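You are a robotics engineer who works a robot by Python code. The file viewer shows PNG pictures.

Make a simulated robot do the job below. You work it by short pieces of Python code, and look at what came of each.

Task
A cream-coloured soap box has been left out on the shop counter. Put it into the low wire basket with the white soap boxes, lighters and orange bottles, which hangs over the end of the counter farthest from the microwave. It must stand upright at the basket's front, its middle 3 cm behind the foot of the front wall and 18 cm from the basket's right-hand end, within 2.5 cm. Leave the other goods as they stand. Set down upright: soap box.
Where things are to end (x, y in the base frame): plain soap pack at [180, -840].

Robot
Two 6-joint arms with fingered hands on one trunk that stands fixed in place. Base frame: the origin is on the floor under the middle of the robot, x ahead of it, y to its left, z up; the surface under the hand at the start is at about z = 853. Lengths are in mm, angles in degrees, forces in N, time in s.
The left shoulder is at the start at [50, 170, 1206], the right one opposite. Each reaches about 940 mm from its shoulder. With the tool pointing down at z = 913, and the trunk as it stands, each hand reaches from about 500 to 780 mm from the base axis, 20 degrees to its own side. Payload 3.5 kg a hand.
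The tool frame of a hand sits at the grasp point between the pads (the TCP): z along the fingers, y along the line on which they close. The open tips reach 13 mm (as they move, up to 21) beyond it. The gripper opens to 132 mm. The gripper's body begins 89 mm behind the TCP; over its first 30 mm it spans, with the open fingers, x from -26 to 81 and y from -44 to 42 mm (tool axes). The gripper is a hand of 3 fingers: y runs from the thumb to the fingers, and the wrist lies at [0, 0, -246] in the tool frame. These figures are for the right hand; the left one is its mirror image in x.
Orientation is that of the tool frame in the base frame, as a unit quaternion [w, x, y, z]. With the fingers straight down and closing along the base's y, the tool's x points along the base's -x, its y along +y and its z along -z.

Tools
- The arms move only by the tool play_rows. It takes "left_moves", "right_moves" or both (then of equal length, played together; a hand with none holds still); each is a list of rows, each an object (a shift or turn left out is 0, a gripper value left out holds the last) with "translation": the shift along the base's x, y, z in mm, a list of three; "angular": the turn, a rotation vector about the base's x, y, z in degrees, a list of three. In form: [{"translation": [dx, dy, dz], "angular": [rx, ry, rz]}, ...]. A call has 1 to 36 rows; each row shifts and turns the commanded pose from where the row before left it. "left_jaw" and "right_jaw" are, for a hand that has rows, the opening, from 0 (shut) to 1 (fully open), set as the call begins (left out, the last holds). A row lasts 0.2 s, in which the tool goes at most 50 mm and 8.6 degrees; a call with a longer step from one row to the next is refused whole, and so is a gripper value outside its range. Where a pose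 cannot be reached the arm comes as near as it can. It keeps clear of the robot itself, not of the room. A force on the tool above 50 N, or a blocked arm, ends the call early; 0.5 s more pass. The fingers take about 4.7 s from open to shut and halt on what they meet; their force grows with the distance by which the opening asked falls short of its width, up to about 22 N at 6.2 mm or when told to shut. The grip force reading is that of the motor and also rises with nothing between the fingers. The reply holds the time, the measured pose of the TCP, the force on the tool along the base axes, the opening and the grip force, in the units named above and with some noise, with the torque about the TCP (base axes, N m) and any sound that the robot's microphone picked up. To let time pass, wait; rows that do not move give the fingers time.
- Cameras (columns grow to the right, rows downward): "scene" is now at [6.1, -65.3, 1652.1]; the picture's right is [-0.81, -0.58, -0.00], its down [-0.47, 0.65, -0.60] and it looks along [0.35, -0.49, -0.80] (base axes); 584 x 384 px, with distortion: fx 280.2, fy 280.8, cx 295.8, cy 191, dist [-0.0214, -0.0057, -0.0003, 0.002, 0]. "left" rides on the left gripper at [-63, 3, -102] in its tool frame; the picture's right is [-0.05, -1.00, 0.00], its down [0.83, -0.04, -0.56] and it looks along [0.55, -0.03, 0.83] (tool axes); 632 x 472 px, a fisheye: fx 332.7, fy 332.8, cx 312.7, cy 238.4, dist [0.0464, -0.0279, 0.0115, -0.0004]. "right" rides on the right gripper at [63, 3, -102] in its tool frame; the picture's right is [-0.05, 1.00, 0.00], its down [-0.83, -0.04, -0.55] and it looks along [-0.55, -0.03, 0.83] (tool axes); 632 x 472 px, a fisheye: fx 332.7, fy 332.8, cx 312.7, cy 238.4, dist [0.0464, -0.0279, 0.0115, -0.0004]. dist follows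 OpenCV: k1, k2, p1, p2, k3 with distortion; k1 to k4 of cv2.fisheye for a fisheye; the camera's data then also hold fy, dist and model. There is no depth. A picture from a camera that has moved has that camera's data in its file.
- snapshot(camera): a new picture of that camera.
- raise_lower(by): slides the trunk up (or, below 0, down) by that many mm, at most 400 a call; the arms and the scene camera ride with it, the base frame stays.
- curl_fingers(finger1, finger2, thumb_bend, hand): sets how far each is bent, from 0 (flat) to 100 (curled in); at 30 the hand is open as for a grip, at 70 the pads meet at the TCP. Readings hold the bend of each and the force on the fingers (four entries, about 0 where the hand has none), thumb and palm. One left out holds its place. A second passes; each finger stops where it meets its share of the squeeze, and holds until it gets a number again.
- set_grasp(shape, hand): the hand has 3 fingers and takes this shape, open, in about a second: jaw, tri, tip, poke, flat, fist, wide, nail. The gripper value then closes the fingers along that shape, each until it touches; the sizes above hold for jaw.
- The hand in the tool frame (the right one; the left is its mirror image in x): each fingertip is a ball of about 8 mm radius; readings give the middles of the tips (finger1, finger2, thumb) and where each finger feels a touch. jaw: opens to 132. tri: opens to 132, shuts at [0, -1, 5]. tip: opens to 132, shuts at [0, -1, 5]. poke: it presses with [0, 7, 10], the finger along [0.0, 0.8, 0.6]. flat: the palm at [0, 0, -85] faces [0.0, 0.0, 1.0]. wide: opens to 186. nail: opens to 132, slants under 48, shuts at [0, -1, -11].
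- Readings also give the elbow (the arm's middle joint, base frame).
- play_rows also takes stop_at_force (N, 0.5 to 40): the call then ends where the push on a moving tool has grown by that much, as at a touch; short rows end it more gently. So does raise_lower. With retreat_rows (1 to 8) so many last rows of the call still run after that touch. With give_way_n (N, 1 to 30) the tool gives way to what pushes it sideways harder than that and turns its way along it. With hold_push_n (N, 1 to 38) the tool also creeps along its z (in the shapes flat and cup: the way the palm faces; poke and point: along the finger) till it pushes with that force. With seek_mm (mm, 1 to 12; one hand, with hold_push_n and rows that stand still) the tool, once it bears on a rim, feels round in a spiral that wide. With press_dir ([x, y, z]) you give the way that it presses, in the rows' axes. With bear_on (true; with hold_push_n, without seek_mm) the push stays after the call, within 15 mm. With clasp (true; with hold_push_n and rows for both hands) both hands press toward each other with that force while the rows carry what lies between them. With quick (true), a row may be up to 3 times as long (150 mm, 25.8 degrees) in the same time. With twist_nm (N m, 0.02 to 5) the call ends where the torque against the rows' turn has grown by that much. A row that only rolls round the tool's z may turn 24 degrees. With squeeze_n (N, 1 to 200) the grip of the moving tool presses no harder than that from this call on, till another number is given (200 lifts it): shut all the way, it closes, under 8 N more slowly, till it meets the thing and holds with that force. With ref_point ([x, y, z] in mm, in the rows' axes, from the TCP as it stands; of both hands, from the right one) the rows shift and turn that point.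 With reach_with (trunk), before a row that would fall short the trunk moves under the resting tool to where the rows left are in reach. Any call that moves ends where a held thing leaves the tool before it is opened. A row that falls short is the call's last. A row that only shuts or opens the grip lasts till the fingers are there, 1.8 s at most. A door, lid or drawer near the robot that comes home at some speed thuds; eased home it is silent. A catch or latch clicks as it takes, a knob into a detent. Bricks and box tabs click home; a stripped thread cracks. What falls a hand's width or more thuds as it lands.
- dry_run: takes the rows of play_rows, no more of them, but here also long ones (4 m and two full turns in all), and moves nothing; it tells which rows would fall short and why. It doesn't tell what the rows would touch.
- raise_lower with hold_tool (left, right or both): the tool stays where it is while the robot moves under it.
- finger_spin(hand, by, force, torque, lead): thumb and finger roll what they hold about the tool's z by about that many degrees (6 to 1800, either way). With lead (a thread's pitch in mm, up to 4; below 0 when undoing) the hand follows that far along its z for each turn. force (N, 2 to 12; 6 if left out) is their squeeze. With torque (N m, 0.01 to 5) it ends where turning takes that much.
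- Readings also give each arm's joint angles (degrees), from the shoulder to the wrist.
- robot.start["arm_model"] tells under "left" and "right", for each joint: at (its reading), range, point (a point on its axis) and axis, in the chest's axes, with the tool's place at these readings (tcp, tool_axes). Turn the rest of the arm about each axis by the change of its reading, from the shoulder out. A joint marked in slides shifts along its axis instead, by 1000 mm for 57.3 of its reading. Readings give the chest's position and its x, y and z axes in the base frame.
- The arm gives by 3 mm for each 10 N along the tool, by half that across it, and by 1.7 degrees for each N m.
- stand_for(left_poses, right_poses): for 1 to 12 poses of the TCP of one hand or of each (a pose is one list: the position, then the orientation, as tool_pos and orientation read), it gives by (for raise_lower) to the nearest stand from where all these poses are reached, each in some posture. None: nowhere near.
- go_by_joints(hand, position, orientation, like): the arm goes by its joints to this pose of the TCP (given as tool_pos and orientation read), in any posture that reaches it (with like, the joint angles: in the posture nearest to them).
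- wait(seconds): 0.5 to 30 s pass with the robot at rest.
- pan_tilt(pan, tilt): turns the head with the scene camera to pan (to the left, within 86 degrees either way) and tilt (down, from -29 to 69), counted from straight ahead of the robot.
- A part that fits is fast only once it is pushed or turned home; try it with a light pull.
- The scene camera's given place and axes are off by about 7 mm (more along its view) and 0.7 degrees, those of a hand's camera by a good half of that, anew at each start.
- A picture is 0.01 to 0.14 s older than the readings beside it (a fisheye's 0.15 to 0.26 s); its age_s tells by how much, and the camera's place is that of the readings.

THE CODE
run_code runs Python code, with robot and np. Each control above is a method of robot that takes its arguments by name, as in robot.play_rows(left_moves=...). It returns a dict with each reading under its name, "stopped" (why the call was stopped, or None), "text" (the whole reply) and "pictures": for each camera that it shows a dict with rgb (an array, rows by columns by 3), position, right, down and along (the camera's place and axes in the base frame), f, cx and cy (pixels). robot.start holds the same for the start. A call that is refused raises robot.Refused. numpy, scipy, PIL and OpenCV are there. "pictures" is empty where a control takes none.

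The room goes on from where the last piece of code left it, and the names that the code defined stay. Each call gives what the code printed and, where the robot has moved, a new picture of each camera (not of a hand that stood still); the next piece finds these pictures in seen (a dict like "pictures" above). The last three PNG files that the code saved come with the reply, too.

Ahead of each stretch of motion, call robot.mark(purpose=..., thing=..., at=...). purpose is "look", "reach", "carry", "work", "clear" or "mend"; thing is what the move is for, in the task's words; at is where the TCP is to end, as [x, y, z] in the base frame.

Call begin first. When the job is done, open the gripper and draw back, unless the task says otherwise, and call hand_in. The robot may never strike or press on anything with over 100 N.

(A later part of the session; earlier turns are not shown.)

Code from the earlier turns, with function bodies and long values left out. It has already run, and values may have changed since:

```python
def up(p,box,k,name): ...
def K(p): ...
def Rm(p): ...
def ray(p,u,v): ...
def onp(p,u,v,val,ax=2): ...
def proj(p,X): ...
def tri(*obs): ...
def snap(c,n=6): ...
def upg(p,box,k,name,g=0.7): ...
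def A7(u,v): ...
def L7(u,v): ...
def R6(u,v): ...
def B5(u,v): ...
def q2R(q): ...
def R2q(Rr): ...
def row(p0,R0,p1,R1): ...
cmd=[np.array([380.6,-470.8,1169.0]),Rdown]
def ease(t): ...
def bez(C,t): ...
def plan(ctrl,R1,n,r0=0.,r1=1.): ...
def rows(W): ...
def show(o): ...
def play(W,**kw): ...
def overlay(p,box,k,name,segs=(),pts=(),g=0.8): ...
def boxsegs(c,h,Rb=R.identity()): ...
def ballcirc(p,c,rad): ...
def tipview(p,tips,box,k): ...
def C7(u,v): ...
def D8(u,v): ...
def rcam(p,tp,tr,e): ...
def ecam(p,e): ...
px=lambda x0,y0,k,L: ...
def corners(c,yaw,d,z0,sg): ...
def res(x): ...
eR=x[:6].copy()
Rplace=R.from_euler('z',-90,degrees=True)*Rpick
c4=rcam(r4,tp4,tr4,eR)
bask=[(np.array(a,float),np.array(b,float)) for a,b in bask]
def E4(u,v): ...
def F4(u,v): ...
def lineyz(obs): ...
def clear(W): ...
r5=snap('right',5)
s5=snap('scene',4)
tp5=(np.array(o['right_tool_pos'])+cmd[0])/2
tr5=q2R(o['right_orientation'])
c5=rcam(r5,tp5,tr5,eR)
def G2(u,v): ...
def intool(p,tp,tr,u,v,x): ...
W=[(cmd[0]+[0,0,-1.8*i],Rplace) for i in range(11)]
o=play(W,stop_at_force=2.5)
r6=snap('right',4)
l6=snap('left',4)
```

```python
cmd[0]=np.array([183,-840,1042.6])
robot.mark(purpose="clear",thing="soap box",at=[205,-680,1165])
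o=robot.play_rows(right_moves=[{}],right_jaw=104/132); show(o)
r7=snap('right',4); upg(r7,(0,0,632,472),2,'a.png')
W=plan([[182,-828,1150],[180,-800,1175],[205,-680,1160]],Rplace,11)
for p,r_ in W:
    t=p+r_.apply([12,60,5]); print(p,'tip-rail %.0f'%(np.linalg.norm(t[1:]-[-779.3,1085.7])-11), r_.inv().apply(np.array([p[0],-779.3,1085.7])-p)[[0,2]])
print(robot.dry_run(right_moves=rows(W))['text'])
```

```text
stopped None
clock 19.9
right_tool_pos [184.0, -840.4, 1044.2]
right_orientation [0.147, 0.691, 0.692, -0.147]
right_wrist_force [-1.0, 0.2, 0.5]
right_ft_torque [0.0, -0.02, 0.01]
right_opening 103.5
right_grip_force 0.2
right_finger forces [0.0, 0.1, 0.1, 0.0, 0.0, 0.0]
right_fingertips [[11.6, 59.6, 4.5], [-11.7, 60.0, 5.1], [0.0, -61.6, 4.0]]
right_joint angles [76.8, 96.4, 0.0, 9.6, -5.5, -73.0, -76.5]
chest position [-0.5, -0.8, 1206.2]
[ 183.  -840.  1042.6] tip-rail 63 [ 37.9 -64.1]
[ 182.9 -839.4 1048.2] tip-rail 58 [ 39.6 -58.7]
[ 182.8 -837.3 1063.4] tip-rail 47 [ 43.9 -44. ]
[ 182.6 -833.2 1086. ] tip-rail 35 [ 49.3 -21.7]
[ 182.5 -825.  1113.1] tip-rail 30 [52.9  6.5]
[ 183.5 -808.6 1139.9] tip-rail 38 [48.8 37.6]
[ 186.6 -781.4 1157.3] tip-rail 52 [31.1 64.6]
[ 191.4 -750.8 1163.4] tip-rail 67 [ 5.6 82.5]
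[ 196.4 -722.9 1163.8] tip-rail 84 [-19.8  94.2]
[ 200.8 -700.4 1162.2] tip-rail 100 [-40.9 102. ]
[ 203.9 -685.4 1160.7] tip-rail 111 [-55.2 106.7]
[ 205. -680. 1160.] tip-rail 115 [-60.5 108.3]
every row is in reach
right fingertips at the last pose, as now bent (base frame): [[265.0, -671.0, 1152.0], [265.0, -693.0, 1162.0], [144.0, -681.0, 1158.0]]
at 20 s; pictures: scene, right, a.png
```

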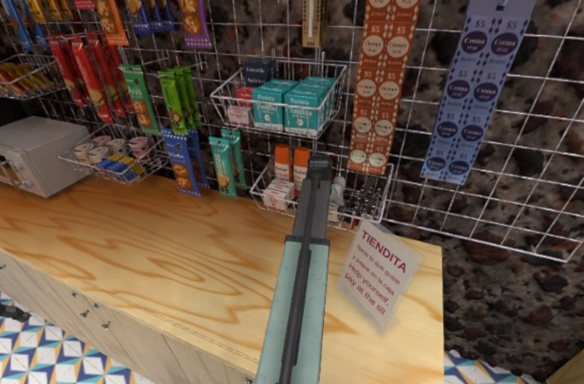

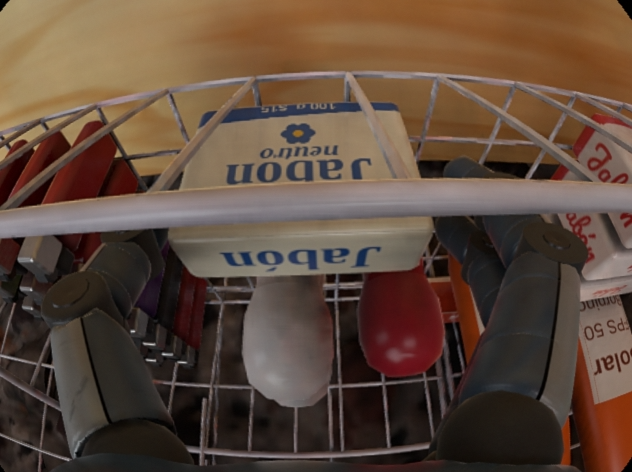

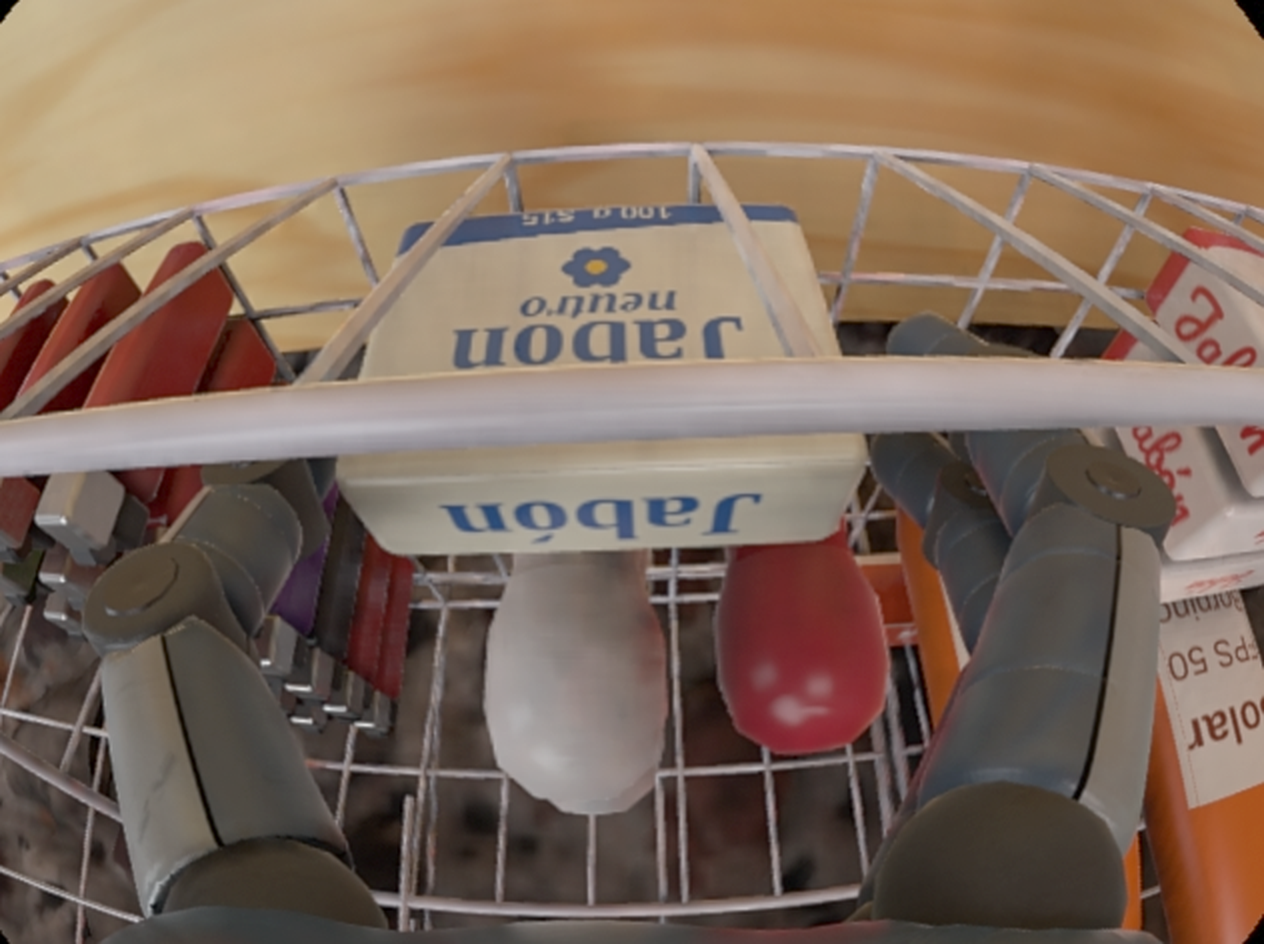

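```python
W=plan([[182,-828,1150],[176,-800,1175],[215,-665,1150]],Rplace,11)
d=robot.dry_run(right_moves=rows(W))['text']; assert d.startswith('every row'),d
robot.mark(purpose="clear",thing="soap box",at=[215,-665,1150])
o=play(W)
r8=snap('right',5); s8=snap('scene',5)
c8=rcam(r8,(np.array(o['right_tool_pos'])+cmd[0])/2,q2R(o['right_orientation']),eR)
overlay(c8,(60,120,520,360),3,'a.png',boxsegs([180,-840,1027],[42.8,14.3,33]),g=.7)
upg(s8,(240,120,420,250),7,'b.png')
```

```text
stopped None
clock 22.7
right_tool_pos [213.9, -664.5, 1151.1]
right_orientation [0.147, 0.691, 0.692, -0.147]
right_wrist_force [-0.1, -0.8, -0.3]
right_ft_torque [-0.03, 0.03, 0.01]
right_opening 103.5
right_grip_force 0.0
right_finger forces [0.0, 0.0, 0.1, 0.0, 0.0, 0.0]
right_fingertips [[11.6, 59.6, 4.5], [-11.7, 60.0, 5.1], [0.0, -61.6, 4.0]]
right_joint angles [67.2, 111.9, 0.0, 2.3, -9.0, -89.5, -69.1]
chest position [-0.5, -0.6, 1206.2]
at 23 s; pictures: scene, right, a.png, b.png
```

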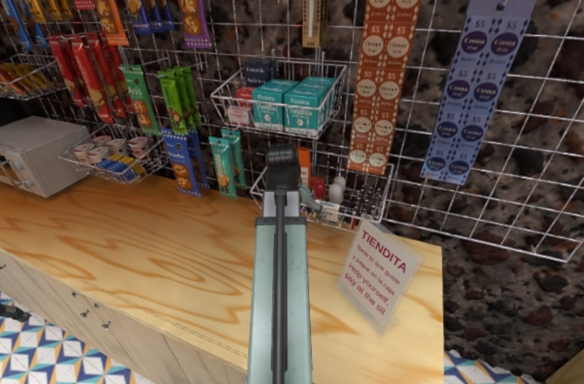

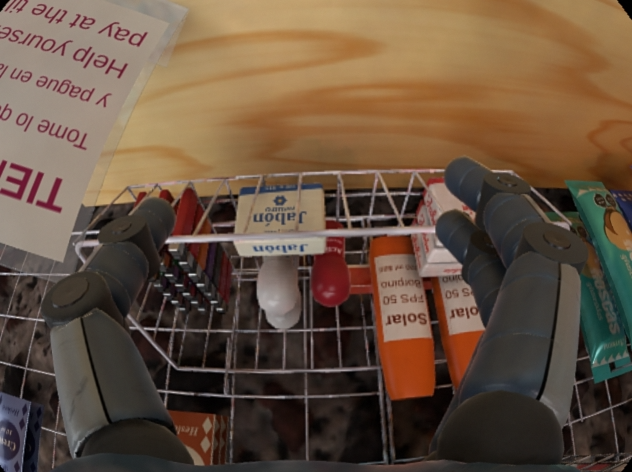

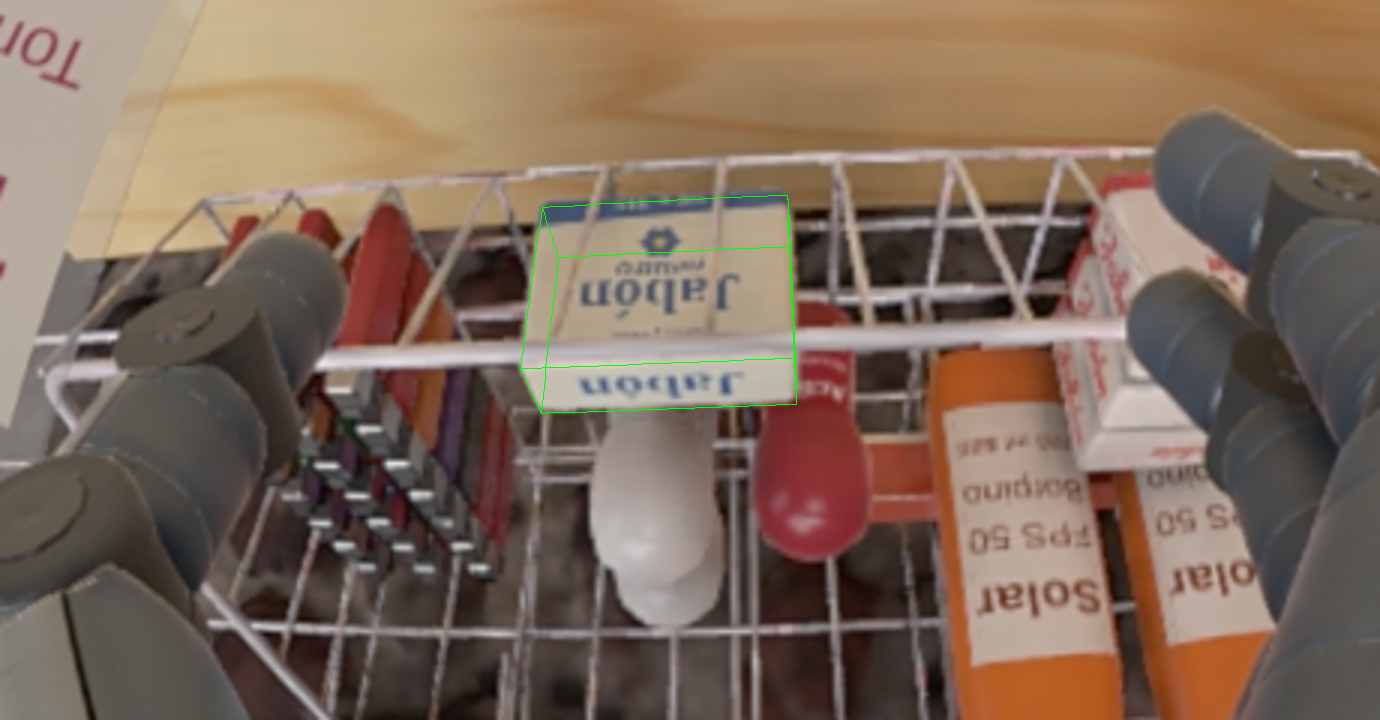

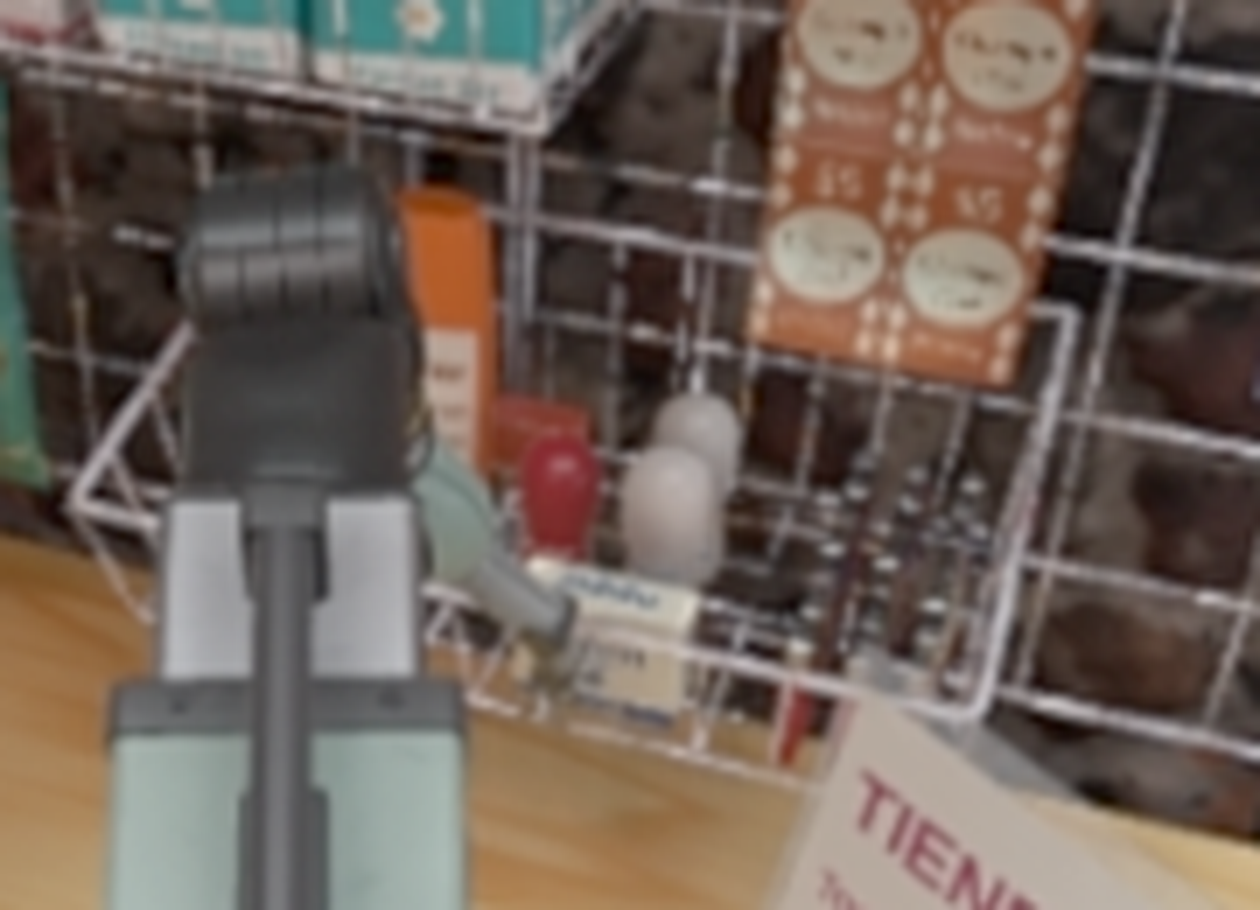

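```python
H3=lambda u,v:(60+u/3-.5,120+v/3-.5)
a=onp(c8,*H3(540,203),994); b=onp(c8,*H3(788,191),994); mid=(a+b)/2+[0,-14.3,0]
end=onp(c8,*H3(203,203),991.5); foot=onp(c8,*H3(665,166),991.5)
print('middle',mid,'from right end %.0f'%(mid[0]-end[0]),'behind foot %.0f'%(foot[1]-mid[1]))
```

```text
middle [ 180. -838.  994.] from right end 173 behind foot 27
at 23 s; pictures: none, as the robot has not moved
```

Request:
hand_in()

```text
Handed in.
```

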